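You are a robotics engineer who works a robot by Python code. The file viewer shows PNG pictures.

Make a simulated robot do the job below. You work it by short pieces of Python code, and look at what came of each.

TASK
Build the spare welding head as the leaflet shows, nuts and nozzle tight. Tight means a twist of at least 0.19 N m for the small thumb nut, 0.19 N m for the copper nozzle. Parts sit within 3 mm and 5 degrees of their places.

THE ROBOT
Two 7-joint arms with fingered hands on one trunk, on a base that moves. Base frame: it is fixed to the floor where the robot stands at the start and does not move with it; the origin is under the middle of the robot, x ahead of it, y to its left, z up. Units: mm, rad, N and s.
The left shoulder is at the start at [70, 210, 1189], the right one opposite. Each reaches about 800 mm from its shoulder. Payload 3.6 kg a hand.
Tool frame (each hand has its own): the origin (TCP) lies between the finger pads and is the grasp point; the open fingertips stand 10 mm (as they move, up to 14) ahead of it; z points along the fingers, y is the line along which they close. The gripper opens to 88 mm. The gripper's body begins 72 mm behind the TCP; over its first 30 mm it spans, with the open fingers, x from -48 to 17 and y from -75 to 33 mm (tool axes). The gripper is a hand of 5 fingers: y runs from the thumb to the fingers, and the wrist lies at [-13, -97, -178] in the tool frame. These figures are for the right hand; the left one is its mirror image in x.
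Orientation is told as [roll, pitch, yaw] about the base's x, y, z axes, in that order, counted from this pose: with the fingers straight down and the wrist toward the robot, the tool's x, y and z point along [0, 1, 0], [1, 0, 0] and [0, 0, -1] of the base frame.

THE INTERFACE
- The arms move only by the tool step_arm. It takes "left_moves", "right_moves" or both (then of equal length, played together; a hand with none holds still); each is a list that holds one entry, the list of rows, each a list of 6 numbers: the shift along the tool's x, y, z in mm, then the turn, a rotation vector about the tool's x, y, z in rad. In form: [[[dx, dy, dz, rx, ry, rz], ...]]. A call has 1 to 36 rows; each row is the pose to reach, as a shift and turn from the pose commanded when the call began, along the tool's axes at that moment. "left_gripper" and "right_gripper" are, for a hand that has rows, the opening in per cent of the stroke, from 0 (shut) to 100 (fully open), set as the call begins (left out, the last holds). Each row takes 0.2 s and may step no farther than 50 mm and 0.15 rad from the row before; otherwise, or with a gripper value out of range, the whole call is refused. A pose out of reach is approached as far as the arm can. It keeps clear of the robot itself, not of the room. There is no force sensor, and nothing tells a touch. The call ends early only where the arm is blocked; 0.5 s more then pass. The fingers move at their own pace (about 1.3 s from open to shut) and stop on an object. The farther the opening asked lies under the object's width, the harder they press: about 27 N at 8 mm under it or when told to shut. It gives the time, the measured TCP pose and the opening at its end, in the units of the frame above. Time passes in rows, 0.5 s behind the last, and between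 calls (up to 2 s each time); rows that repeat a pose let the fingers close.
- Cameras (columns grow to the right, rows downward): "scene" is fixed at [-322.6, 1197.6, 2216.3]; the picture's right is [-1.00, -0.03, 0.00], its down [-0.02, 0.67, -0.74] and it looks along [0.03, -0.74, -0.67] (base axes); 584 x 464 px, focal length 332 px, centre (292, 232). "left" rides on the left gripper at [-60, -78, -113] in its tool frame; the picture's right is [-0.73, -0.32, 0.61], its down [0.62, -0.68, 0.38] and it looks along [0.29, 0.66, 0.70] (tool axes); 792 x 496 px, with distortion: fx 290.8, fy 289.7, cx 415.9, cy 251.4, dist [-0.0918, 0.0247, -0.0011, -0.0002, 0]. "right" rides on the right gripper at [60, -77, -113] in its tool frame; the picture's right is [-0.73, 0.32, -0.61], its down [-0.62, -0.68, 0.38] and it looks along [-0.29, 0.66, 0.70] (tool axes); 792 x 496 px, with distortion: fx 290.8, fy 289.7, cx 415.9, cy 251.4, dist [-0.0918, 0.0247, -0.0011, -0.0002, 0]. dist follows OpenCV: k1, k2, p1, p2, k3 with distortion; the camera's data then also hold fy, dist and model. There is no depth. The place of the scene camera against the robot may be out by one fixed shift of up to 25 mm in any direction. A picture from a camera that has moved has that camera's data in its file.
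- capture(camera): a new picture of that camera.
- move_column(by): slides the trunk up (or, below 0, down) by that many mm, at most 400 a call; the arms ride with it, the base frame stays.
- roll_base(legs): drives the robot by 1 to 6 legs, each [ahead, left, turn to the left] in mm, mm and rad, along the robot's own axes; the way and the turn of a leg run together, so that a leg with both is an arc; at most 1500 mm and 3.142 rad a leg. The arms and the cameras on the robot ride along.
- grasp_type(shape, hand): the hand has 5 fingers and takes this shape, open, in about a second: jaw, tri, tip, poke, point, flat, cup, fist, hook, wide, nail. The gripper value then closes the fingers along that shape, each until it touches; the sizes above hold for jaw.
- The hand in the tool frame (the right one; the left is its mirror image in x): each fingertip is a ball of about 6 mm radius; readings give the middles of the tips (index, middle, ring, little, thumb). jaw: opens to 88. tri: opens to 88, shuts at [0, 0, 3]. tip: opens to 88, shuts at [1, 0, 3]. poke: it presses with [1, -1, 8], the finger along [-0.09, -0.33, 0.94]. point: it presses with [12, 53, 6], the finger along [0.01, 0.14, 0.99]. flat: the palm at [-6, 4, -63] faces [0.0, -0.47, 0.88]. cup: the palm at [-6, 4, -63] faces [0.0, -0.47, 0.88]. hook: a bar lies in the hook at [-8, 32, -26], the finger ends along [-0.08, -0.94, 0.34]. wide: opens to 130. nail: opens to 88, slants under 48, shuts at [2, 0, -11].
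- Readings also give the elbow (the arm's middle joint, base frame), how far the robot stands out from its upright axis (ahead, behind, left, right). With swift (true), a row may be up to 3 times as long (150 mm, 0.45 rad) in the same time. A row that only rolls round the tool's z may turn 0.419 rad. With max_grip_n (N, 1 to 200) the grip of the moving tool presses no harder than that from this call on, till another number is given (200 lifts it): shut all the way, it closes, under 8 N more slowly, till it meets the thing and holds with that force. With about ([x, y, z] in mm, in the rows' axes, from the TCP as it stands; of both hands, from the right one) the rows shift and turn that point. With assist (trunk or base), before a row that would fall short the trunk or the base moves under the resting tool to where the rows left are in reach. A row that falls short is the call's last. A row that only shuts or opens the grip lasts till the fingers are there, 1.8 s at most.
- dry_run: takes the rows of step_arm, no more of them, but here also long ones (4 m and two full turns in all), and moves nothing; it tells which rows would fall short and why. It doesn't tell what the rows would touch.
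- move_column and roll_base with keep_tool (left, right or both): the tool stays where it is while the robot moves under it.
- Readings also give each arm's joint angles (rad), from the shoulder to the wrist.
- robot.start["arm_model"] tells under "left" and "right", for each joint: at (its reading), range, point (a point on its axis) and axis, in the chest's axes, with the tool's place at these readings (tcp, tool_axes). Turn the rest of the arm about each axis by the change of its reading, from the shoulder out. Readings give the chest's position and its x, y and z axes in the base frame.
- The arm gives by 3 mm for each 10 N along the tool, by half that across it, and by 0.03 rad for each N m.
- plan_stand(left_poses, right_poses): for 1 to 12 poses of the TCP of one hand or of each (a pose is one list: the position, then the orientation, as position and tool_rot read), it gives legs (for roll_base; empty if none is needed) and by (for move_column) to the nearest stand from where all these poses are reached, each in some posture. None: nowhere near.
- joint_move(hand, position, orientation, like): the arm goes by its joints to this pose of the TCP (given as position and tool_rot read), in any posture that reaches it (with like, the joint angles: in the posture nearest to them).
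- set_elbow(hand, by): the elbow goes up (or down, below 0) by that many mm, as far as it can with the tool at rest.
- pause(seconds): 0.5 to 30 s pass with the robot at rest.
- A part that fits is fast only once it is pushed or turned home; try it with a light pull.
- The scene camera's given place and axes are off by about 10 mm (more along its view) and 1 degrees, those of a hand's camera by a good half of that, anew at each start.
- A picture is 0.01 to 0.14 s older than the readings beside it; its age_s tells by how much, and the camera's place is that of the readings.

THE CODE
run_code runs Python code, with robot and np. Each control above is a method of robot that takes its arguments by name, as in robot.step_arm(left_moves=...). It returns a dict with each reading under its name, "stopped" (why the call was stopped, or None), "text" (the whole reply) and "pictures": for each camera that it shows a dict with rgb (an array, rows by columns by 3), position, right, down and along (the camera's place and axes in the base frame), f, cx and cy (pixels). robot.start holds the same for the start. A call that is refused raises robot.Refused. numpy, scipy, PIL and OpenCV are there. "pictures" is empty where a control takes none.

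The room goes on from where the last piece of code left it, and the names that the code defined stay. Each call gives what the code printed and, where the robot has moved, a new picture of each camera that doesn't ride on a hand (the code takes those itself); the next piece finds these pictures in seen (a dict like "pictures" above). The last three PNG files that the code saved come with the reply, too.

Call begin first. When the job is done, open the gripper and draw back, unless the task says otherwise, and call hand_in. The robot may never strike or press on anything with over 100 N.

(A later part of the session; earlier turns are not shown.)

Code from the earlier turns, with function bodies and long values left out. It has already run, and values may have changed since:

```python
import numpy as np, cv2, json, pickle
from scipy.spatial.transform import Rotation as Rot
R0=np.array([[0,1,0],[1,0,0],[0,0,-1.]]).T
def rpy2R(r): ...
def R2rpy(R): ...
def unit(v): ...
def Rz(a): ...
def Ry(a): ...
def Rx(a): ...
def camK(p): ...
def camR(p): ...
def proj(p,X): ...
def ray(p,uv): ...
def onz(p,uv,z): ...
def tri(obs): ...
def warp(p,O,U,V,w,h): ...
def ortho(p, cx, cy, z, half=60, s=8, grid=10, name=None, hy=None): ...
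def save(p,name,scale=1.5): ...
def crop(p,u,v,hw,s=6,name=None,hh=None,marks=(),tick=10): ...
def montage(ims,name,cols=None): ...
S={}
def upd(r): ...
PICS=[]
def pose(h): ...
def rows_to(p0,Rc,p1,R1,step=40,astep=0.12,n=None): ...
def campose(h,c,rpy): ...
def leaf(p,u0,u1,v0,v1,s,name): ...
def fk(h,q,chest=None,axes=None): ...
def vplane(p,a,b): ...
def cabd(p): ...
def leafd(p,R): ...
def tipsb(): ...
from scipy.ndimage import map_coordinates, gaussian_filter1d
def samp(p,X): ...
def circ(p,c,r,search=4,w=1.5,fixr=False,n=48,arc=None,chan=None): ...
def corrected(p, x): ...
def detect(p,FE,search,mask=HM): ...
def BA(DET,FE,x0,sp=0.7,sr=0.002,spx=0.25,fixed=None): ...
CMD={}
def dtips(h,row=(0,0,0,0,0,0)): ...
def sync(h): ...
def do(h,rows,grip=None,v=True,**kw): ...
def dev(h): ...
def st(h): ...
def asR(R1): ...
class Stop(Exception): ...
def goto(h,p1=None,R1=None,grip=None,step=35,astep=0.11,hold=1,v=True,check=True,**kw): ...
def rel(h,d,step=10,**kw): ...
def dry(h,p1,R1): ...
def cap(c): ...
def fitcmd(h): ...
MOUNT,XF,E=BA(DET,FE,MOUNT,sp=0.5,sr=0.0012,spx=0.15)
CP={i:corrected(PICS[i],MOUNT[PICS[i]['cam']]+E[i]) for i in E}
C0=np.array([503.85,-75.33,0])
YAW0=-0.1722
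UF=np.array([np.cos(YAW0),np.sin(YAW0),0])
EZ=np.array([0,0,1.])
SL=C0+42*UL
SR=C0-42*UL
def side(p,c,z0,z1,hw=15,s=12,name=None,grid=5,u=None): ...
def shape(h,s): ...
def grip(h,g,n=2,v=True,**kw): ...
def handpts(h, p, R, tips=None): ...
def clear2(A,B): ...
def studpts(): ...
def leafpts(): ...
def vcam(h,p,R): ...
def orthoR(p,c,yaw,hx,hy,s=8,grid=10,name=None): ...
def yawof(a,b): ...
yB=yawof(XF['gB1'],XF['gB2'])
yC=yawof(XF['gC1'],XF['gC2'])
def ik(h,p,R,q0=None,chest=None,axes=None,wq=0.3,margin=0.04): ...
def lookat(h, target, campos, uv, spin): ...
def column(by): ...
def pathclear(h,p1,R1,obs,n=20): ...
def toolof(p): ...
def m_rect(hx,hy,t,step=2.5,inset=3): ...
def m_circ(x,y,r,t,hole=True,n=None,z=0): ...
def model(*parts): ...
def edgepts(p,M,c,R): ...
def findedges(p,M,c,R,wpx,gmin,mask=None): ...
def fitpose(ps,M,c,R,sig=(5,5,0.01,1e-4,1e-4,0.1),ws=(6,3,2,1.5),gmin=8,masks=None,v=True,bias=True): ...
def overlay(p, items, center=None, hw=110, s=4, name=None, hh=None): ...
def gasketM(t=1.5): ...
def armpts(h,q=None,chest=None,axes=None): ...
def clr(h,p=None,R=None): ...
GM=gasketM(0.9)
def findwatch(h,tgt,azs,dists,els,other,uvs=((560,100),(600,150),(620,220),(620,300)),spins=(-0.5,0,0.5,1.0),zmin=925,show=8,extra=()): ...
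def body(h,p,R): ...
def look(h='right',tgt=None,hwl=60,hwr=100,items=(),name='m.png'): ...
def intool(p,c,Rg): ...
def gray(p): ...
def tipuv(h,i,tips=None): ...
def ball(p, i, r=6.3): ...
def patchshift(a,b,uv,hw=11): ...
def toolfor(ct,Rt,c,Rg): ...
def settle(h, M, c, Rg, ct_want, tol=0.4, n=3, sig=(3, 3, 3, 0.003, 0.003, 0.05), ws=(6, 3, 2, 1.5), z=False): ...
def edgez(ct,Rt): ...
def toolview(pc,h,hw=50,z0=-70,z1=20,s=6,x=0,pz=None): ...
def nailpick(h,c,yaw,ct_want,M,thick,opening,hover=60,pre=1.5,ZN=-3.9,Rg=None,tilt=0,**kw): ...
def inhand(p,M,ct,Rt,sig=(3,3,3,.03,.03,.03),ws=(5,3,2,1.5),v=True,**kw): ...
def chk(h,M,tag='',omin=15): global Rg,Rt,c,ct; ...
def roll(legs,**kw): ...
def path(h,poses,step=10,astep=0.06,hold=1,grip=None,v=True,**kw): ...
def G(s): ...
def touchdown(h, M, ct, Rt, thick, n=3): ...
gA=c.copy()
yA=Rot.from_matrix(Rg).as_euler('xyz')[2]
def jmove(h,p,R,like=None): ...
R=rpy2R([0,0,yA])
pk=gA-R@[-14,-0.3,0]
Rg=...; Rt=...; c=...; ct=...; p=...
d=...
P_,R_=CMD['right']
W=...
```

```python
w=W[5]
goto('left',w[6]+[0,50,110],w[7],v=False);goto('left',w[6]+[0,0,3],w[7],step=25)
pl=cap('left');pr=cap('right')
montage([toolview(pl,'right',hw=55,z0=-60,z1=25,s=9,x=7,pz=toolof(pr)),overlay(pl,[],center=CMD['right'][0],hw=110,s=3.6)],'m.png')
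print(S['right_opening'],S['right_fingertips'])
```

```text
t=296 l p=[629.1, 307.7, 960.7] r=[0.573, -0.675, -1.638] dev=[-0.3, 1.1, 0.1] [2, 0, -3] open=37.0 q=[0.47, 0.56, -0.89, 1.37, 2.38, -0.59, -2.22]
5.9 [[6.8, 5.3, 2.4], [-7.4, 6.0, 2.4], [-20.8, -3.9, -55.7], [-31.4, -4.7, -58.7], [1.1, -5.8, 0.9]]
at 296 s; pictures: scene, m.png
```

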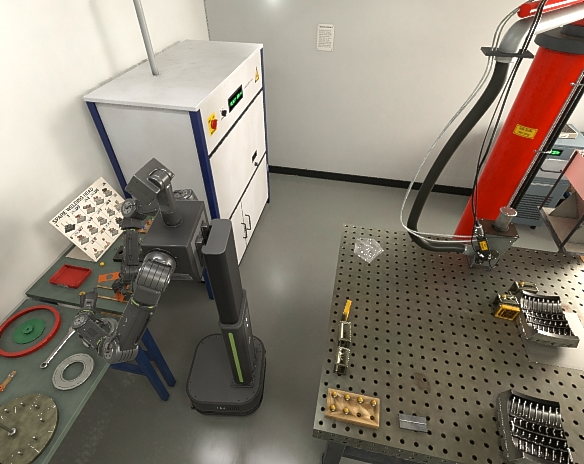

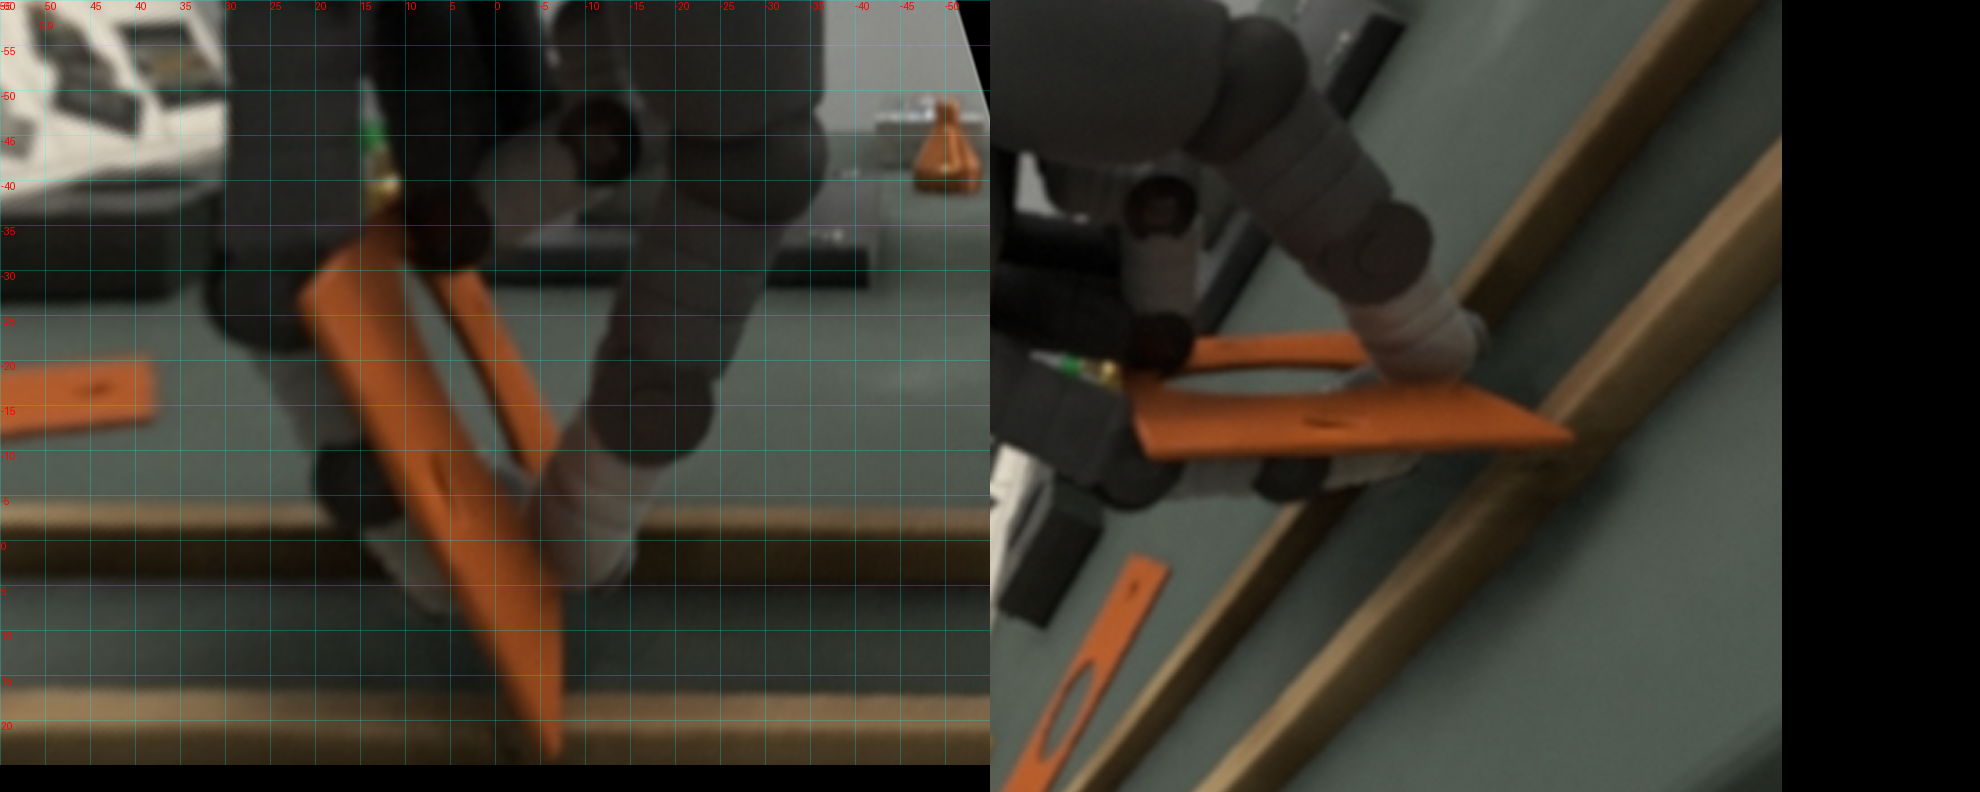

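```python
t,R=toolof(pr)
best=None
for a in (-0.95,-1.1):
  for cy,cz in ((6,-8.5),(7,-6)):
    c,Rg,info=fitpose(pr,GM,t+R@[-13,cy,cz],R@Rx(a)@R0.T,sig=(5,5,5,.15,.15,.15),ws=(20,14,9,5,3,2,1.5),v=False)
    print(intool(pr,c,Rg)[0],Rot.from_matrix(intool(pr,c,Rg)[1]@R0).as_rotvec(),info)
    if best is None or info['inl']>best[2]['inl']: best=(c,Rg,info)
c,Rg,info=best;ct,Rt=intool(pr,c,Rg)
montage([overlay(pr,[(GM,c,Rg)],hw=150,s=3),overlay(pl,[(GM,c,Rg)],hw=110,s=4)],'m.png')
```

```text
[-11.12  10.31 -11.03] [-1.09  0.13 -0.19] {'n': 88, 'inl': 82, 'med': 0.07, 'bias': 0.16}
[-11.12  10.31 -11.02] [-1.09  0.13 -0.19] {'n': 88, 'inl': 82, 'med': 0.07, 'bias': 0.16}
[-11.11  10.31 -11.03] [-1.09  0.13 -0.19] {'n': 88, 'inl': 82, 'med': 0.07, 'bias': 0.16}
[-11.12  10.31 -11.02] [-1.09  0.13 -0.19] {'n': 88, 'inl': 82, 'med': 0.07, 'bias': 0.16}
at 296 s; pictures: m.png
```

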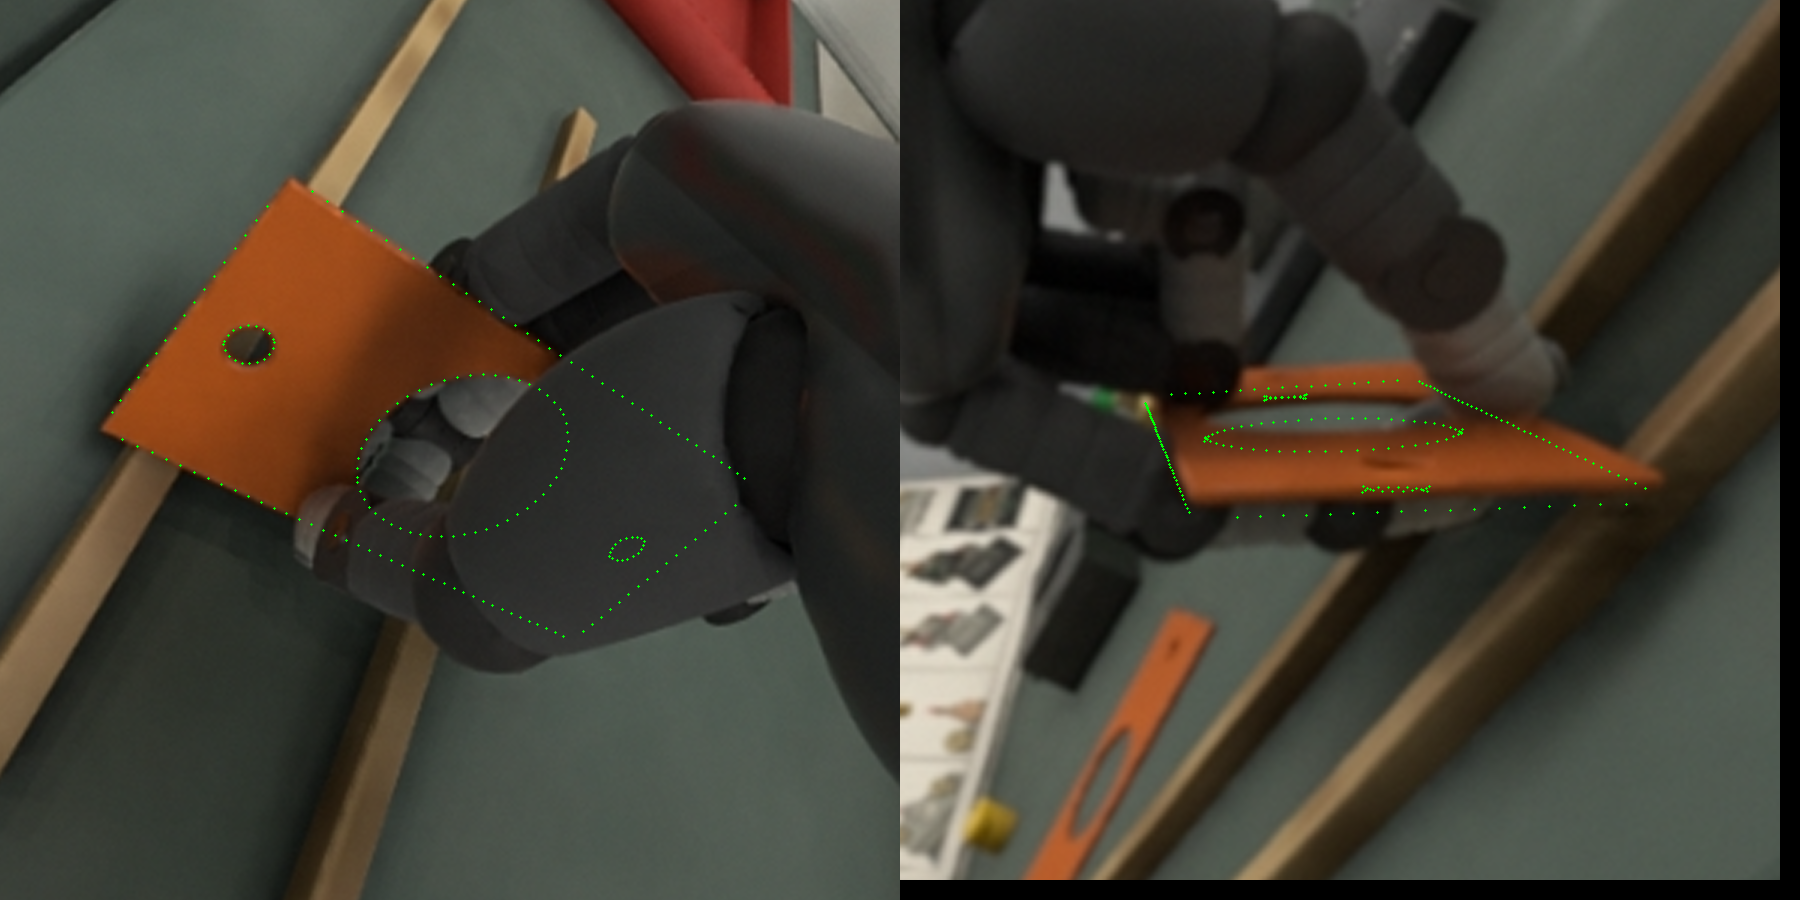

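```python
def chk(h,M,tag='',omin=-1,sig=(3,3,3,.05,.05,.05),ws=(6,3,2,1.5)):
    global ct,Rt,c,Rg
    p=cap(h); t,R=toolof(p)
    c,Rg,info=fitpose(p,M,t+R@ct,R@Rt,sig=sig,ws=ws,v=False); c2,R2=intool(p,c,Rg)
    ok=info['inl']>35 and S[h+'_opening']>=omin
    print(tag,f"t={S['t']} open={S[h+'_opening']}",c2,np.round(Rot.from_matrix(R2@R0).as_rotvec(),3).tolist(),info,'' if ok else 'BAD')
    if ok: ct,Rt=c2,R2
    return ok
for d,stp in [([0,0,12],4),([0,0,8],8),([-25,0,0],25),([25,0,0],25),([0,-20,0],20),([0,20,0],20)]:
    rel('right',d,step=stp,hold=0,v=False)
    if not chk('right',GM,str(d)): break
upd(robot.pause(seconds=4));chk('right',GM)
for z in (1045,962):
  for yw in (YAW0,YAW0+np.pi):
    pT,RT=toolfor(ct,Rt,C0+EZ*z,Rz(yw));print(z,pT,R2rpy(RT))
    for d in ([0,0,0],[0,0,40],[-100,0,0],[0,-75,40]):
        res=[]
        for q0 in ([1.1,1.0,-1.35,2.0,0.8,-0.9,0.9],[-0.3,2.0,0.3,1.8,1.5,-1,0.5],[0.5,1.5,-0.7,2,1.2,-0.9,-2.5],[0.5,1.5,-0.7,2,-1.2,0.9,0]):
            q,e=ik('right',pT,RT,q0=q0,chest=np.array(S['chest position'])+d,wq=0.05)
            if e<1: res.append(np.round(q,2).tolist())
        print('  ',d,res)
```

```text
[0, 0, 12] t=296.7 open=5.6 [-11.53  10.18  -8.38] [-1.128, 0.204, -0.16] {'n': 87, 'inl': 85, 'med': 0.09, 'bias': 0.2} 
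[0, 0, 8] t=297.6 open=4.9 [-11.39   9.95  -8.67] [-1.134, 0.202, -0.156] {'n': 87, 'inl': 85, 'med': 0.09, 'bias': 0.11} 
[-25, 0, 0] t=298.5 open=2.6 [-11.48  10.01  -7.94] [-1.136, 0.212, -0.14] {'n': 86, 'inl': 83, 'med': 0.08, 'bias': 0.06} 
[25, 0, 0] t=299.3 open=2.6 [-11.56   9.98  -7.96] [-1.137, 0.21, -0.144] {'n': 86, 'inl': 83, 'med': 0.09, 'bias': 0.14} 
[0, -20, 0] t=300.1 open=2.6 [-11.59  10.08  -7.73] [-1.134, 0.212, -0.142] {'n': 86, 'inl': 86, 'med': 0.06, 'bias': 0.18} 
[0, 20, 0] t=300.9 open=2.6 [-11.55   9.95  -7.91] [-1.137, 0.212, -0.142] {'n': 86, 'inl': 85, 'med': 0.09, 'bias': 0.12} 
 t=304.9 open=2.2 [-11.97   9.82  -7.83] [-1.146, 0.209, -0.163] {'n': 84, 'inl': 80, 'med': 0.09, 'bias': 0.14} 
1045 [ 495.42  -60.4  1047.62] [-0.56  1.08 -0.7 ]
   [0, 0, 0] []
   [0, 0, 40] [[1.71, 0.75, -2.45, 1.39, 2.02, -1.37, 0.67], [1.72, 0.74, -2.47, 1.39, -1.11, 1.36, -2.48], [1.71, 0.75, -2.45, 1.39, -1.13, 1.37, -2.47]]
   [-100, 0, 0] []
   [0, -75, 40] [[1.67, 0.65, -2.36, 1.46, 2.02, -1.37, 0.85], [1.75, 0.57, -2.53, 1.46, -0.99, 1.28, -2.35], [1.67, 0.65, -2.36, 1.46, -1.12, 1.37, -2.29]]
1045 [ 512.28  -90.26 1047.62] [-0.56  1.08  2.44]
   [0, 0, 0] [[0.97, 1.65, -1.56, 2.29, 0.76, -0.66, -1.87], [-0.59, 2.1, -0.29, 2.29, 0.07, -0.4, -0.83], [0.39, 1.66, -1.0, 2.29, 0.73, -0.63, -1.8], [0.39, 1.66, -1.0, 2.29, -2.41, 0.63, 1.34]]
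   [0, 0, 40] [[0.87, 1.57, -1.57, 2.21, 0.59, -0.6, -1.75], [-0.79, 1.91, -0.1, 2.21, 0.18, -0.46, -1.09], [0.25, 1.57, -0.95, 2.21, 0.59, -0.6, -1.75], [0.25, 1.57, -0.95, 2.21, -2.55, 0.6, 1.4]]
   [-100, 0, 0] [[1.45, 1.37, -1.91, 1.98, 1.0, -0.68, -2.0], [-0.88, 2.3, 0.03, 1.98, 0.26, -0.23, -0.79], [0.49, 1.32, -0.82, 1.98, 0.99, -0.87, -2.17], [0.43, 1.31, -0.75, 1.98, -2.16, 0.88, 0.95]]
   [0, -75, 40] [[1.12, 1.39, -1.84, 2.33, 0.41, -0.83, -1.47], [-1.07, 2.37, 0.05, 2.33, -0.11, -0.71, -0.4], [0.29, 1.36, -0.94, 2.33, 0.48, -0.9, -1.67], [0.25, 1.35, -0.9, 2.33, -2.66, 0.91, 1.45]]
962 [495.42 -60.4  964.62] [-0.56  1.08 -0.7 ]
   [0, 0, 0] [[1.52, 0.74, -2.31, 1.28, 1.92, -1.37, 0.66], [1.55, 0.72, -2.37, 1.28, -1.18, 1.35, -2.49], [1.52, 0.74, -2.31, 1.28, -1.22, 1.37, -2.48]]
   [0, 0, 40] [[1.36, 0.71, -2.18, 1.16, 1.85, -1.37, 0.63], [1.5, 0.6, -2.53, 1.16, -1.02, 1.22, -2.58], [1.36, 0.71, -2.18, 1.16, -1.29, 1.37, -2.51]]
   [-100, 0, 0] []
   [0, -75, 40] [[1.35, 0.61, -2.14, 1.24, 1.85, -1.37, 0.81], [1.52, 0.47, -2.53, 1.24, -0.97, 1.18, -2.42], [1.35, 0.61, -2.14, 1.24, -1.29, 1.37, -2.33]]
962 [512.28 -90.26 964.62] [-0.56  1.08  2.44]
   [0, 0, 0] [[1.0, 1.48, -1.82, 2.11, 0.4, -0.53, -1.58], [-1.11, 2.11, -0.0, 2.11, -0.29, -0.5, -0.49], [0.13, 1.46, -0.9, 2.11, 0.49, -0.57, -1.74], [0.12, 1.46, -0.89, 2.11, -2.65, 0.57, 1.4]]
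   [0, 0, 40] [[0.94, 1.39, -1.86, 2.0, 0.22, -0.49, -1.41], [0.12, 1.36, -0.94, 2.0, 0.41, -0.54, -1.74], [0.06, 1.35, -0.87, 2.0, -2.72, 0.54, 1.37]]
   [-100, 0, 0] [[1.25, 1.24, -1.93, 1.81, 0.76, -0.5, -1.81], [0.34, 1.17, -0.81, 1.81, 0.84, -0.75, -2.21], [0.4, 1.19, -0.88, 1.81, -2.3, 0.72, 0.96]]
   [0, -75, 40] [[0.98, 1.23, -1.91, 2.1, 0.14, -0.73, -1.26], [0.23, 1.2, -1.04, 2.1, 0.28, -0.78, -1.64], [-0.01, 1.13, -0.75, 2.1, -2.81, 0.82, 1.33]]
at 305 s; pictures: scene
```

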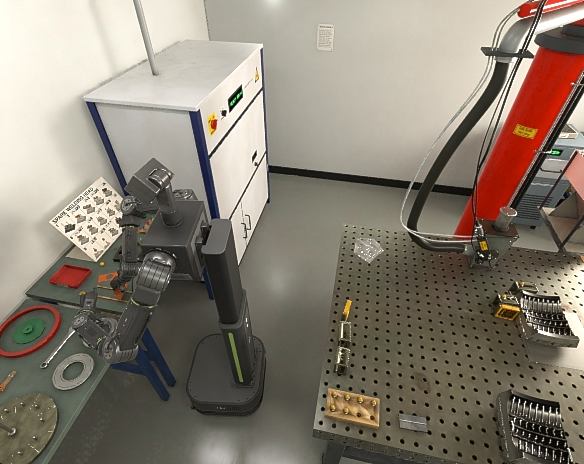

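```python
for s in (42,-42):
    print([np.round(ct+Rt@[0,s,z],0).tolist() for z in (0,20,40,66)])
for z in (1045,1020,1000,980,962):
    pT,RT=toolfor(ct,Rt,C0+EZ*z,Rz(YAW0+np.pi)); H=handpts('right',pT,RT)
    d=np.linalg.norm(H[0][:,None]-studpts()[0][None],axis=2).min(1)-H[1]-3
    print(z,round(d.min()),d.argmin(),'lowest',round((H[0][:,2]-H[1]).min()), np.round(H[0][(H[0][:,2]-H[1]).argmin()]))
print(S['right_fingertips'])
pl=cap('left');pr=PICS[-2]
montage([toolview(pl,'right',hw=55,z0=-60,z1=25,s=9,x=7,pz=toolof(pr)),overlay(pr,[(GM,c,Rg)],hw=130,s=3)],'m.png')
```

```text
[[29.0, -0.0, -11.0], [24.0, -18.0, -19.0], [19.0, -35.0, -27.0], [12.0, -58.0, -37.0]]
[[-53.0, 20.0, -4.0], [-58.0, 2.0, -12.0], [-63.0, -16.0, -20.0], [-69.0, -39.0, -31.0]]
1045 16 3 lowest 1019 [ 479.  -87. 1028.]
1020 14 23 lowest 994 [ 479.  -87. 1003.]
1000 5 30 lowest 974 [479. -87. 983.]
980 3 30 lowest 954 [479. -87. 963.]
962 3 30 lowest 936 [479. -87. 945.]
[[7.2, 6.1, 2.5], [-8.1, 5.6, 2.7], [-20.8, -4.2, -55.1], [-31.4, -4.7, -58.7], [1.0, -4.9, 2.7]]
at 305 s; pictures: m.png
```

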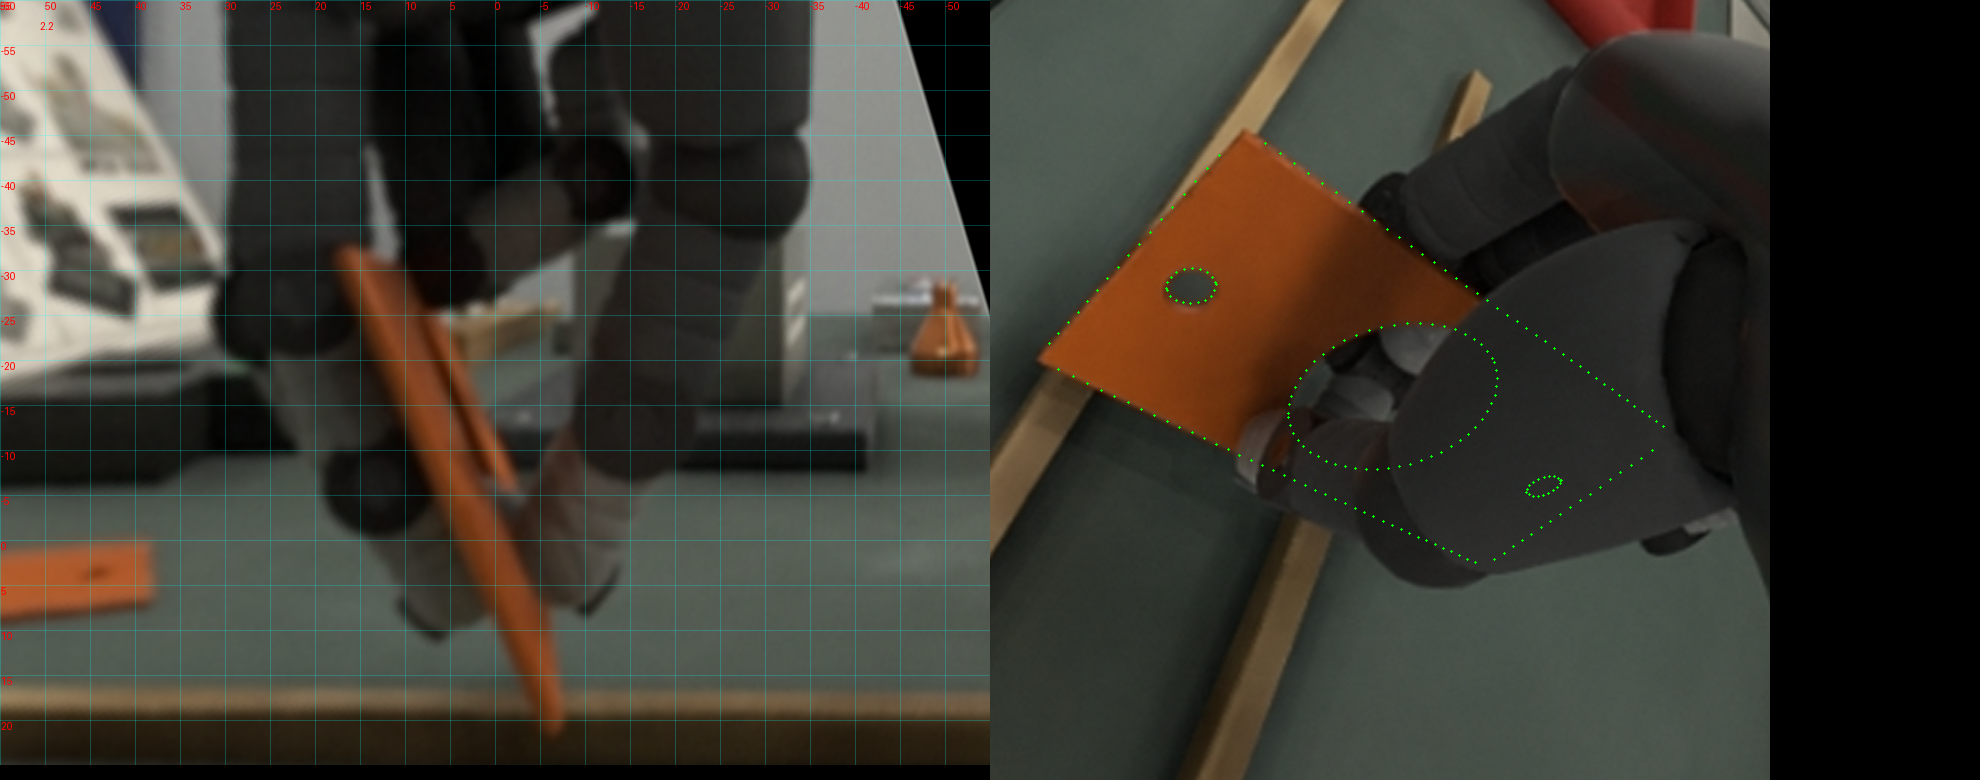

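```python
def posesq(h,q0,q1,p1,R1,n):
    # tool poses along a joint-space line, blended so that they begin at the commanded pose and end at p1,R1
    p0,Rc=CMD[h]; ta,Ta,_=fk(h,q0); tb,Tb,_=fk(h,q1); out=[]
    ra=Rot.from_matrix(Rc@Ta.T).as_rotvec(); rb=Rot.from_matrix(R1@Tb.T).as_rotvec()
    for k in range(1,n+1):
        s=k/n; t,T,_=fk(h,np.array(q0)*(1-s)+np.array(q1)*s)
        out.append((t+(p0-ta)*(1-s)+(p1-tb)*s,Rot.from_rotvec(ra*(1-s)+rb*s).as_matrix()@T,1e9))
    return out
def qmove(h,p1,R1,like,go=True,zmin=1050):
    R1=asR(R1); q1,e=ik(h,p1,R1,q0=like,wq=0.05); assert e<2,e
    q0=np.array(S[h+'_joint angles']); n=6
    while True:
        P=posesq(h,q0,q1,np.array(p1,float),R1,n); Q=[CMD[h]]+P
        if max(np.linalg.norm(a[0]-b[0]) for a,b in zip(Q,Q[1:]))<35 and max(Rot.from_matrix(a[1].T@b[1]).magnitude() for a,b in zip(Q,Q[1:]))<0.115: break
        n+=2
    lo=min((lambda H:(H[0][:,2]-H[1]).min())(handpts(h,a[0],a[1])) for a in P)
    print('rows',n,'lowest',round(lo),'q1',np.round(q1,2),'xy range',np.array([a[0] for a in P]).min(0),np.array([a[0] for a in P]).max(0))
    assert lo>zmin
    if go:
        k=int(np.ceil(n/20)); m=int(np.ceil(n/k))
        for j in range(0,n,m): path(h,P[j:j+m],astep=1,hold=0)
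goto('left',CMD['left'][0]+[0,70,120],step=30,v=False)
rel('right',[0,0,60],step=15,v=False,hold=0)
goto('right',[520,130,1080],[0,-0.1,0.2],step=25,astep=0.08);chk('right',GM)
goto('right',[510,30,1130],[0,-0.1,0.4],step=25,astep=0.08);chk('right',GM)
pT,RT=toolfor(ct,Rt,C0+EZ*1110,Rz(YAW0+np.pi))
qmove('right',pT,RT,[1.0,1.6,-1.55,2.25,0.8,-0.7,-1.9],go=False)
```

```text
t=311 r p=[517.9, 130.8, 1080.0] r=[-0.002, -0.099, 0.199] dev=[-2.1, 0.8, 0.0] [-2, 1, -1] open=1.8 q=[1.83, 0.88, -2.29, 2.45, 0.43, -1.12, 1.76] cab=327
 t=310.7 open=1.8 [-11.48   8.99  -8.16] [-1.158, 0.227, -0.161] {'n': 59, 'inl': 56, 'med': 0.09, 'bias': -0.03} 
t=312 r p=[510.8, 29.8, 1128.9] r=[0.002, -0.097, 0.406] dev=[0.8, -0.2, -1.1] [1, 4, 6] open=1.8 q=[1.91, 1.5, -2.14, 2.45, 0.9, -0.81, 0.79] cab=222
 t=312.3 open=1.8 [-11.74   9.44  -7.43] [-1.154, 0.224, -0.155] {'n': 73, 'inl': 70, 'med': 0.08, 'bias': 0.18} 
rows 24 lowest 1084 q1 [ 1.07  1.75 -1.44  2.38  1.04 -0.76 -2.05] xy range [ 507.02  -89.82 1107.29] [ 512.78   24.32 1126.72]
at 312 s; pictures: scene
```

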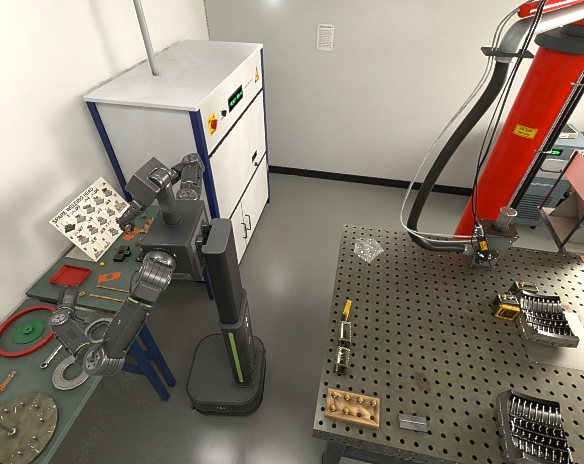

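```python
qmove('right',pT,RT,[1.0,1.6,-1.55,2.25,0.8,-0.7,-1.9])
chk('right',GM); save(PICS[-1],'right.png')
pT,RT=toolfor(ct,Rt,C0+EZ*1040,Rz(YAW0+np.pi)); pL,_=toolfor(ct,Rt,C0+EZ*965,Rz(YAW0+np.pi))
W=findwatch('left',C0+EZ*1015,[1.5,1.9,2.3],[170,200],[0.15,0.35],[body('right',pT,RT),body('right',pL,RT),body('right',pT+EZ*70,RT),body('right',pL-70*UF,RT)],uvs=((560,120),(600,150),(620,200)),spins=(-0.4,0,0.4),show=12,zmin=935)
```

```text
rows 24 lowest 1084 q1 [ 1.07  1.75 -1.44  2.38  1.04 -0.76 -2.05] xy range [ 507.02  -89.82 1107.29] [ 512.78   24.32 1126.72]
t=315 r p=[510.3, -43.8, 1106.7] r=[-0.674, 0.324, 1.296] dev=[1.3, -1.0, -0.9] [-3, 0, -2] open=0.8 q=[1.83, 1.63, -2.11, 2.42, 0.96, -0.8, -0.63] cab=211
t=318 r p=[512.0, -92.1, 1111.5] r=[-0.575, 1.091, 2.443] dev=[0.0, -2.3, -1.0] [-3, 1, 3] open=0.8 q=[1.76, 1.78, -2.04, 2.39, 1.06, -0.89, -2.14] cab=207
 t=318.2 open=0.8 [-12.18   9.33  -7.48] [-1.149, 0.197, -0.152] {'n': 82, 'inl': 78, 'med': 0.09, 'bias': 0.27} 
0 100 (1.5, 200, 0.35, (600, 150), 0.4) [ 611.88    4.37 1040.25] [ 0.1  -0.6  -1.37] [ 1.18 -0.08 -1.73  1.07  2.41 -0.06 -1.24]
1 99 (1.5, 200, 0.15, (600, 150), 0.4) [ 612.11    7.64 1022.44] [ 0.03 -0.79 -1.32] [ 0.82 -0.1  -1.26  0.94  2.41 -0.31 -1.72]
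2 99 (1.5, 200, 0.35, (600, 150), 0) [ 602.4    18.54 1003.35] [-0.29 -0.44 -1.03] [ 1.13 -0.08 -1.72  1.    1.89 -0.17 -0.4 ]
3 97 (1.5, 200, 0.15, (620, 200), 0.4) [ 607.39    2.18 1035.23] [-0.1  -0.92 -1.26] [ 0.74 -0.16 -1.09  0.86  2.47 -0.48 -1.86]
4 97 (1.5, 200, 0.15, (600, 150), 0) [602.09  14.23 983.6 ] [-0.43 -0.6  -0.97] [ 0.88 -0.12 -1.41  0.83  2.5  -0.31 -1.33]
5 97 (1.5, 200, 0.35, (620, 200), 0.4) [ 606.99   -3.51 1051.64] [-0.   -0.73 -1.33] [ 0.98 -0.08 -1.44  1.02  2.38 -0.22 -1.43]
6 94 (1.5, 200, 0.35, (620, 200), 0) [ 603.08   10.05 1015.32] [-0.41 -0.55 -0.94] [ 1.05 -0.07 -1.63  0.99  2.47 -0.14 -1.01]
7 93 (1.5, 200, 0.35, (560, 120), 0.4) [ 610.42    6.33 1032.88] [ 0.22 -0.48 -1.48] [ 0.96 -0.11 -1.33  1.07  1.28 -0.41 -0.64]
8 92 (1.5, 200, 0.15, (620, 200), 0) [602.95   8.28 997.  ] [-0.58 -0.7  -0.85] [ 0.78 -0.16 -1.2   0.77  2.53 -0.42 -1.49]
9 91 (1.5, 200, 0.15, (560, 120), 0) [597.7   14.72 977.21] [-0.28 -0.54 -1.13] [ 0.96 -0.13 -1.53  0.82  2.4  -0.33 -1.23]
10 91 (1.5, 200, 0.35, (560, 120), 0) [598.1   20.29 997.13] [-0.18 -0.36 -1.18] [ 1.14 -0.11 -1.69  0.97  1.77 -0.31 -0.41]
11 91 (1.5, 200, 0.35, (600, 150), -0.4) [578.31  31.29 973.19] [-0.58 -0.19 -0.8 ] [ 1.05 -0.07 -1.65  0.99  1.73 -0.32  0.03]
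at 318 s; pictures: scene, right.png
```

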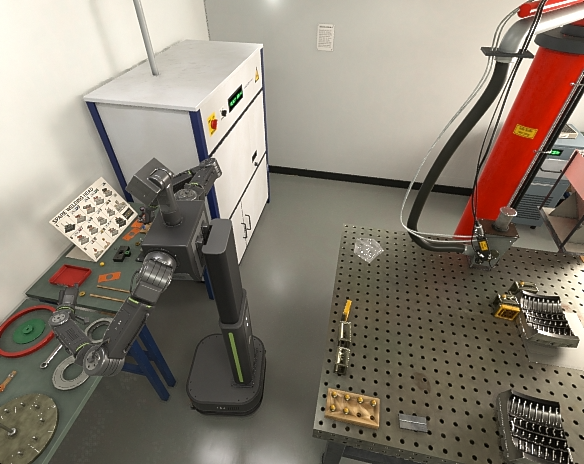

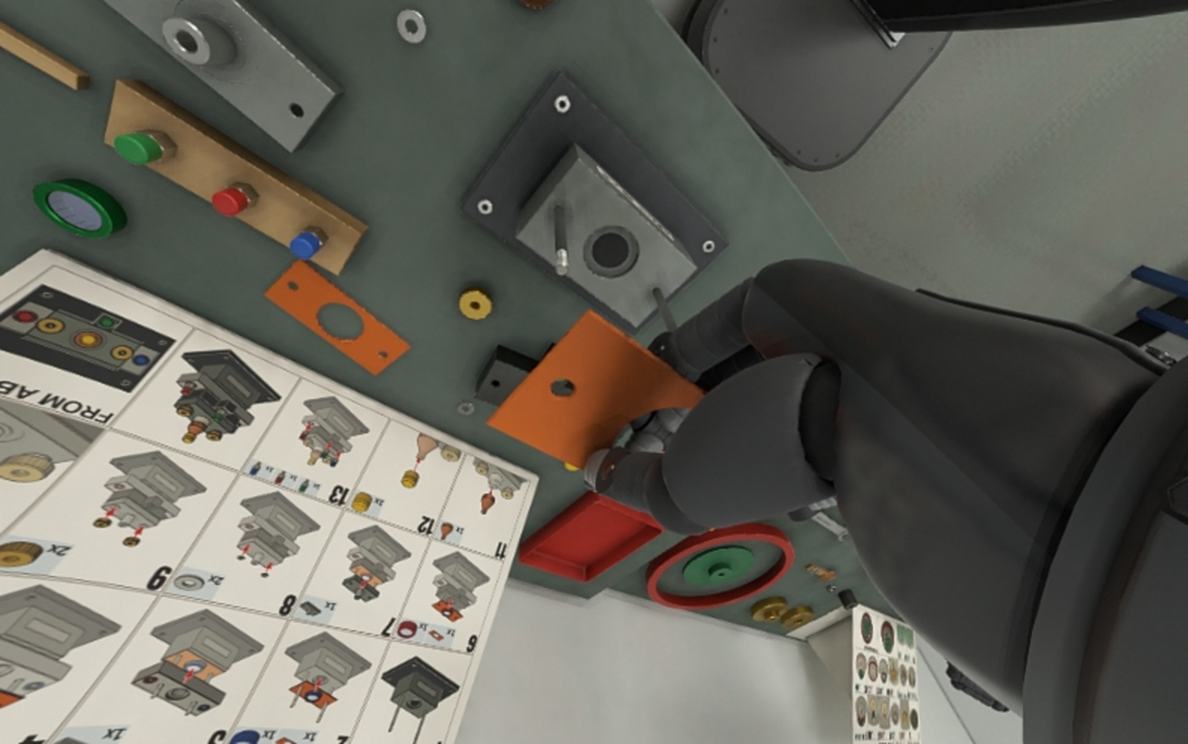

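```python
lib9=r'''
def findedges(p,M,c,R,wpx,gmin,mask=None):
    X,N=edgepts(p,M,c,R); Tn=np.cross(R[:,2],N)
    if 'V' in M: Tn[M['V']]=R[:,2]
    uv=proj(p,X); tv=proj(p,X+0.05*Tn)-uv; nv=proj(p,X+0.05*N)-uv
    n=np.c_[-tv[:,1],tv[:,0]]; n/=np.linalg.norm(n,axis=1)[:,None]+1e-12; n*=np.sign((n*nv).sum(1))[:,None]
    ss=np.arange(-wpx-1.5,wpx+1.51,0.25); Q=uv[:,None]+n[:,None]*ss[None,:,None]
    if 'f32' not in p: p['f32']=p['rgb'].astype(np.float32)
    I=np.stack([map_coordinates(p['f32'][...,k],[Q[...,1],Q[...,0]],order=1,mode='nearest') for k in range(3)],-1)
    D=gaussian_filter1d(I,2.4,axis=1,order=1,mode='nearest')*4
    anyc=(np.abs(M['C']).sum(1)==0)
    g=np.where(anyc[:,None],np.linalg.norm(D,axis=2),np.maximum((D*M['C'][:,None]).sum(2),0))
    inner=np.abs(ss)<=wpx; k=(g*inner*np.exp(-0.5*(ss/(1.5*wpx))**2)).argmax(1); gm=g[np.arange(len(g)),k]
    wgt=np.maximum(g-0.6*gm[:,None],0)*(np.abs(ss[None]-ss[k][:,None])<=1.8)
    off=(wgt*ss).sum(1)/(wgt.sum(1)+1e-9)
    cc=(X-p['position'])@camR(p).T
    ok=(gm>gmin)&(np.abs(ss[k])<wpx-0.1)&(uv[:,0]>4)&(uv[:,0]<787)&(uv[:,1]>4)&(uv[:,1]<491)&(np.hypot(cc[:,0],cc[:,1])<1.9*cc[:,2])
    if mask is not None:
        ok&=mask[np.clip(uv[:,1],0,495).astype(int),np.clip(uv[:,0],0,791).astype(int)]==0
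    return uv+n*off[:,None],n,ok
def placed(M,c,R,p):
    X,N=edgepts(p,M,np.array(c,float),R); return dict(P=X,N=N,T=0*M['T'],C=M['C'],V=np.zeros(len(X),bool))
def cylsil(p,c,r,z0,z1,step=2.,chan=None):
    d=np.array(c)[:2]-p['position'][:2]; L=np.linalg.norm(d); d/=L; u=np.array([d[1],-d[0]]); a=np.arcsin(min(r/L,0.99)); P=[];N=[]
    for s in (1,-1):
        n=s*u*np.cos(a)-d*np.sin(a)
        for z in np.arange(z0,z1+.01,step): P.append(np.r_[np.array(c)[:2]+r*n,z]);N.append(np.r_[n,0])
    return dict(P=np.array(P),N=np.array(N),T=np.zeros(len(P)),C=np.tile(np.zeros(3) if chan is None else unit(chan),(len(P),1)),V=np.ones(len(P),bool))
def join(Ms): return {k:np.concatenate([m[k] for m in Ms]) for k in ('P','N','T','C','V')}
def handmask(p):
    return MASKC[p['cam']]
def staticM(p,studs=None):
    Ms=[placed(M,c,R,p) for M,c,R in STATIC.values()]
    if studs: Ms+=[cylsil(p,s,3.0,*studs) for s in (SL,SR)]
    return join(Ms)
def resect(p,studs=None,sp=1.0,sr=0.002,v=True,ws=(5,3,2,1.2),gmin=8):
    M=staticM(p,studs); o=np.array(p['position']); M['P']=M['P']-o
    c,R,info=fitpose(p,M,o,np.eye(3),sig=(sp,sp,sp,sr,sr,sr),ws=ws,v=False,masks=[handmask(p)],gmin=gmin)
    q=dict(p); q['position']=o+R.T@(o-c); q['right'],q['down'],q['along']=camR(p)@R
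    if v: print(' resect',p['cam'],q['position']-o,Rot.from_matrix(R).as_rotvec()*1e3,info)
    return q
def studring(z=1026,r=2.0):
    th=np.linspace(0,6.28,16); return np.vstack([np.c_[s[0]+r*np.cos(th),s[1]+r*np.sin(th),z+0*th] for s in (SL,SR)])
'''
open('lib9.py','w').write(lib9);exec(lib9)
MC=np.zeros((496,792),np.uint8); cv2.fillPoly(MC,[np.array([(470,200),(495,176),(520,166),(560,176),(620,186),(792,226),(792,496),(678,496),(560,352),(470,400),(440,380),(445,290)],np.int32)],1)
ML=np.zeros((496,792),np.uint8); cv2.fillPoly(ML,[np.array([(0,183),(100,203),(230,186),(305,166),(338,180),(360,200),(385,290),(385,370),(330,370),(280,325),(187,412),(182,496),(0,496)],np.int32)],1)
MASKC={'right':MC,'left':ML}
I3=np.eye(3); W_=[-1,-1,-1]
STATIC={k:(model((m_circ(0,0,4.8,0,hole=False,n=24),W_)),XF[k],I3) for k in ('s1','s2','s3','s4')}
STATIC['bore']=(model((m_circ(0,0,11.76,0,hole=False),[1,1,1])),XF['bore'],I3)
gB=fitpose([CP[i] for i in (4,10,12,21,22,25,26,2,27,28,29)],GM,XF['gB'],Rz(yB),sig=(3,3,3,1e-4,1e-4,0.05),ws=(3,2,1.5))
gC=fitpose([CP[i] for i in (3,5,7,8,10,11,22,21,29,31)],GM,XF['gC'],Rz(yC),sig=(3,3,3,1e-4,1e-4,0.05),ws=(3,2,1.5))
STATIC['gB']=(GM,gB[0],gB[1]);STATIC['gC']=(GM,gC[0],gC[1])
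STATIC['pgreen']=(model((m_circ(0,0,10.1,0,hole=False),[1,-2,1])),XF['pgreen'],I3)
STATIC['nut1']=(model((m_circ(0,0,12.35,0,hole=False),[-1,-1,1])),XF['nut1'],I3)
w=W[2]
goto('left',[600,200,1100],[0,-0.4,-1.1],v=False)
goto('left',w[6]+[0,60,20],w[7],v=False);goto('left',w[6]+[0,10,5],w[7],step=20);print(clr('left'))
goto('right',pT+EZ*12,RT,step=15,hold=2)
def both(studs=(950,1020),v=True):
    return resect(cap('right'),studs,v=v),resect(cap('left'),studs,v=v)
pr,pl=both()
t,R=toolof(pr); c,Rg,info=fitpose([pr,pl],GM,t+R@ct,R@Rt,sig=(3,3,3,.05,.05,.05),ws=(6,3,2,1.5))
montage([overlay(q,[(GM,c,Rg),staticM(q,(950,1020))['P'],studring()],center=C0+EZ*1010,hw=150,s=3) for q in (pr,pl)],'m.png')
```

```text
fit [667.52 112.55 881.51] rpy [-0.0, -0.0, -1.2779] d [0.13 0.03 0.27] {'n': 2282, 'inl': 2251, 'med': 0.09, 'bias': -0.03}
fit [ 679.7  -217.91  880.83] rpy [0.0, 0.0, -0.394] d [ 0.15 -0.04  0.33] {'n': 2089, 'inl': 1991, 'med': 0.1, 'bias': -0.0}
t=324 l p=[600.5, 28.9, 1007.5] r=[-0.285, -0.439, -1.042] dev=[-1.9, 0.4, -0.9] [2, -2, -7] open=37.0 q=[1.25, -0.05, -1.9, 1.1, 2.43, -0.06, -0.75]
{'arm_stud': 155, 'hand_stud': 103, 'leaf': 180, 'other': 130, 'cab': 531}
t=326 r p=[511.8, -91.8, 1055.8] r=[-0.528, 1.091, 2.474] dev=[0.0, -1.6, 1.3] [1, 3, 2] open=0.9 q=[1.65, 1.67, -2.17, 2.32, 0.81, -0.75, -1.96] cab=209
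 resect right [0.17 0.09 0.35] [-0.94  0.88 -0.15] {'n': 388, 'inl': 355, 'med': 0.09, 'bias': -0.06}
 resect left [0.82 0.06 0.07] [-2.57 -0.58 -0.59] {'n': 468, 'inl': 385, 'med': 0.21, 'bias': 0.08}
fit [ 502.49  -78.59 1053.08] rpy [-0.0018, -0.0123, 2.9803] d [-0.83 -0.29  1.27] {'n': 188, 'inl': 154, 'med': 0.2, 'bias': 0.0}
at 326 s; pictures: scene, m.png
```

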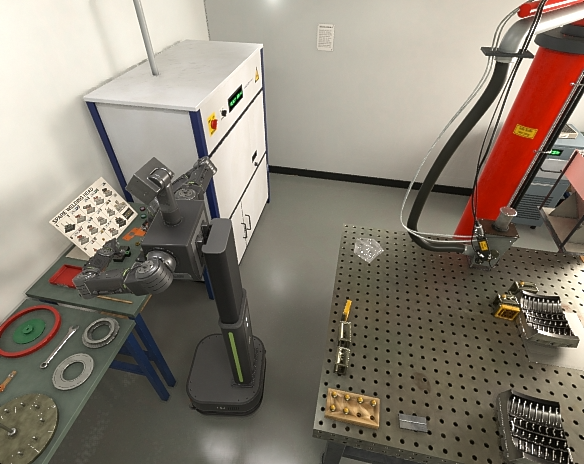

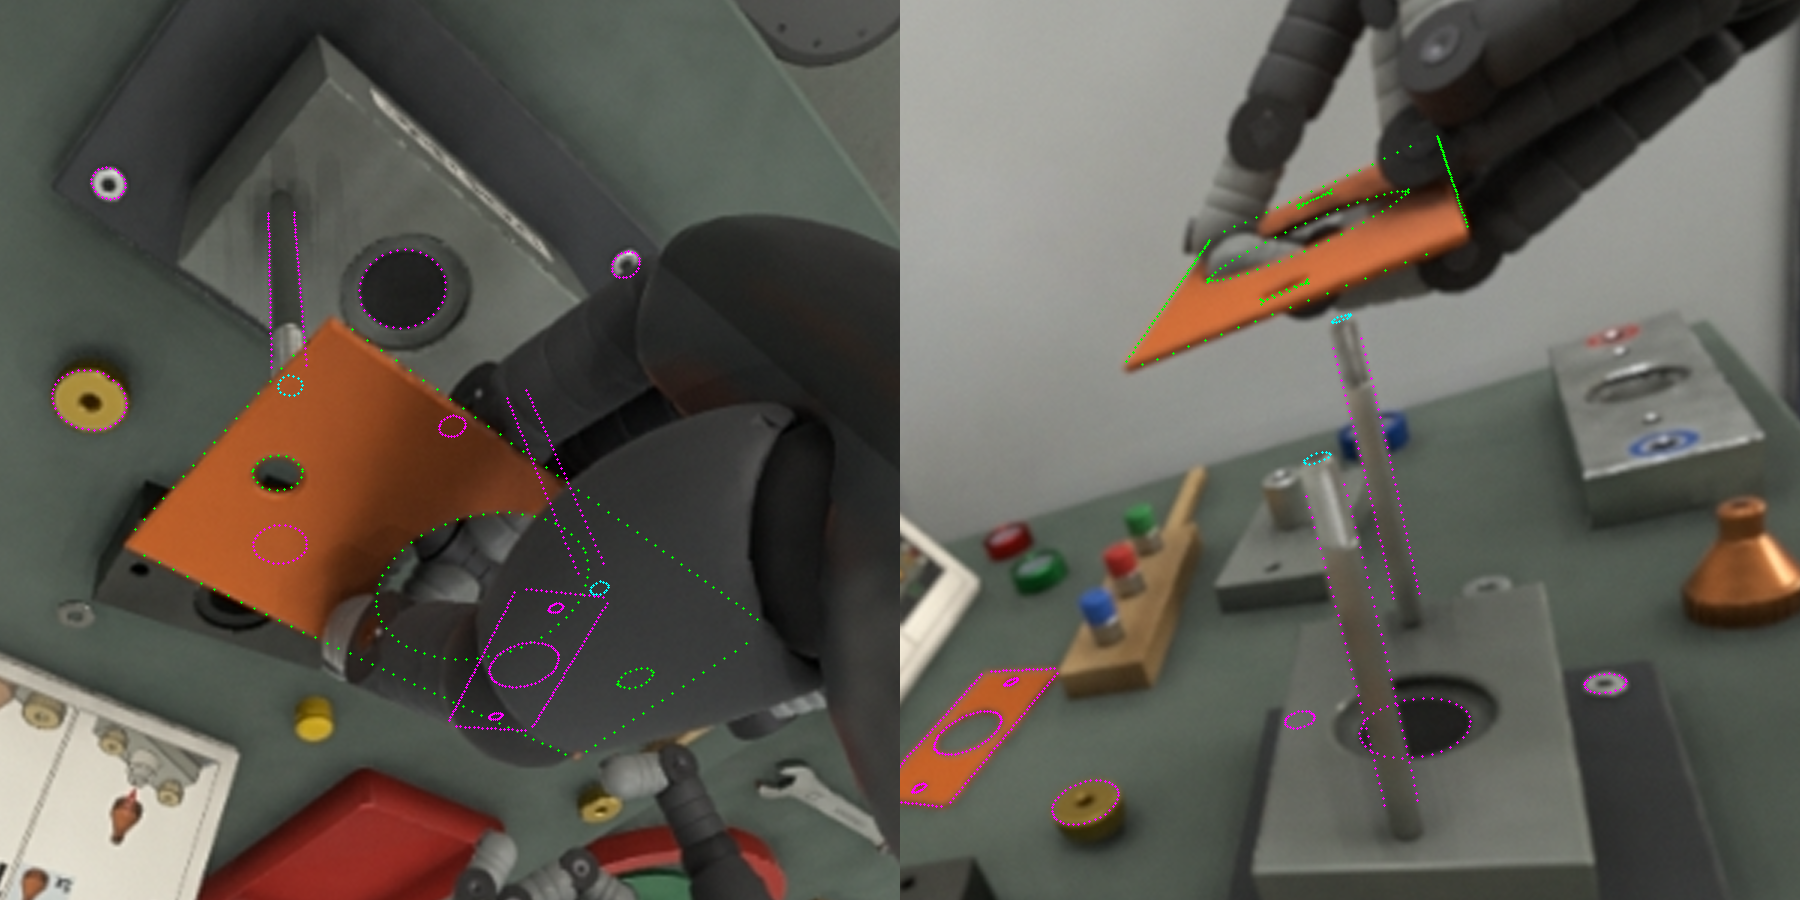

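```python
def measure(h,M,cams=None,studs=(950,1020),sig=(3,3,3,.05,.05,.05),ws=(6,3,2,1.5),v=True,gmin=8):
    global ct,Rt,c,Rg,PS
    cams=cams or [h,'left' if h=='right' else 'right']
    PS=[resect(cap(k),studs,v=False) for k in cams]
    t,R=toolof(PS[0]); c,Rg,info=fitpose(PS,M,t+R@ct,R@Rt,sig=sig,ws=ws,v=False,gmin=gmin); ct,Rt=intool(PS[0],c,Rg)
    if v:
        hs=sorted([c+Rg@[0,42,0],c+Rg@[0,-42,0]],key=lambda a:-a[1])
        print(f"t={S['t']} o={S[h+'_opening']} L",np.r_[(hs[0]-SL)[:2],hs[0][2]],'R',np.r_[(hs[1]-SR)[:2],hs[1][2]],'up',np.round(Rg[:2,2],3).tolist(),'ct',ct,info)
    return c,Rg
def steer(h,cd,Rd,gain=1.0,step=5,hold=2,rot=True,**kw):
    P0,Rc=CMD[h]; dR=Rot.from_rotvec(Rot.from_matrix(Rd@Rg.T).as_rotvec()*(gain if rot else 0)).as_matrix()
    goto(h,c+(cd-c)*gain+dR@(P0-c),dR@Rc,step=step,astep=0.03,hold=hold,v=False,**kw)
def holeerr(): 
    hs=sorted([c+Rg@[0,42,0],c+Rg@[0,-42,0]],key=lambda a:-a[1]); return max(np.linalg.norm((hs[0]-SL)[:2]),np.linalg.norm((hs[1]-SR)[:2]))
def show(M,studs=(950,1020),center=None,hw=110,name='m.png'):
    montage([overlay(q,[(M,c,Rg),studring()],center=(c if center is None else center),hw=hw,s=450/hw) for q in PS],name)
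t,R=toolof(pr);ct,Rt=intool(pr,c,Rg)
RD=Rz(YAW0+np.pi)
steer('right',C0+EZ*1033,RD); measure('right',GM)
for k in range(4):
    steer('right',C0+EZ*1029.5,RD,gain=1 if k==0 else 0.8); measure('right',GM)
    if holeerr()<0.45: break
show(GM)
```

```text
t=327.5 o=0.9 L [   0.34    1.58 1033.35] R [   0.36    1.58 1033.58] up [0.001, 0.003] ct [-11.98   8.42  -8.7 ] {'n': 196, 'inl': 169, 'med': 0.18, 'bias': -0.07}
t=328.2 o=0.9 L [  -0.73   -0.54 1029.23] R [  -0.68   -0.54 1029.48] up [0.001, 0.003] ct [-11.93   8.3   -8.97] {'n': 193, 'inl': 157, 'med': 0.21, 'bias': -0.06}
t=328.9 o=0.9 L [   0.64   -0.54 1029.76] R [   0.68   -0.54 1029.67] up [-0.003, -0.001] ct [-12.05   8.47  -8.55] {'n': 193, 'inl': 164, 'med': 0.17, 'bias': -0.04}
t=329.6 o=0.9 L [   0.33    0.14 1028.84] R [  -0.32    0.26 1028.88] up [0.001, 0.0] ct [-11.98   8.35  -8.85] {'n': 192, 'inl': 164, 'med': 0.19, 'bias': -0.05}
at 330 s; pictures: scene, m.png
```

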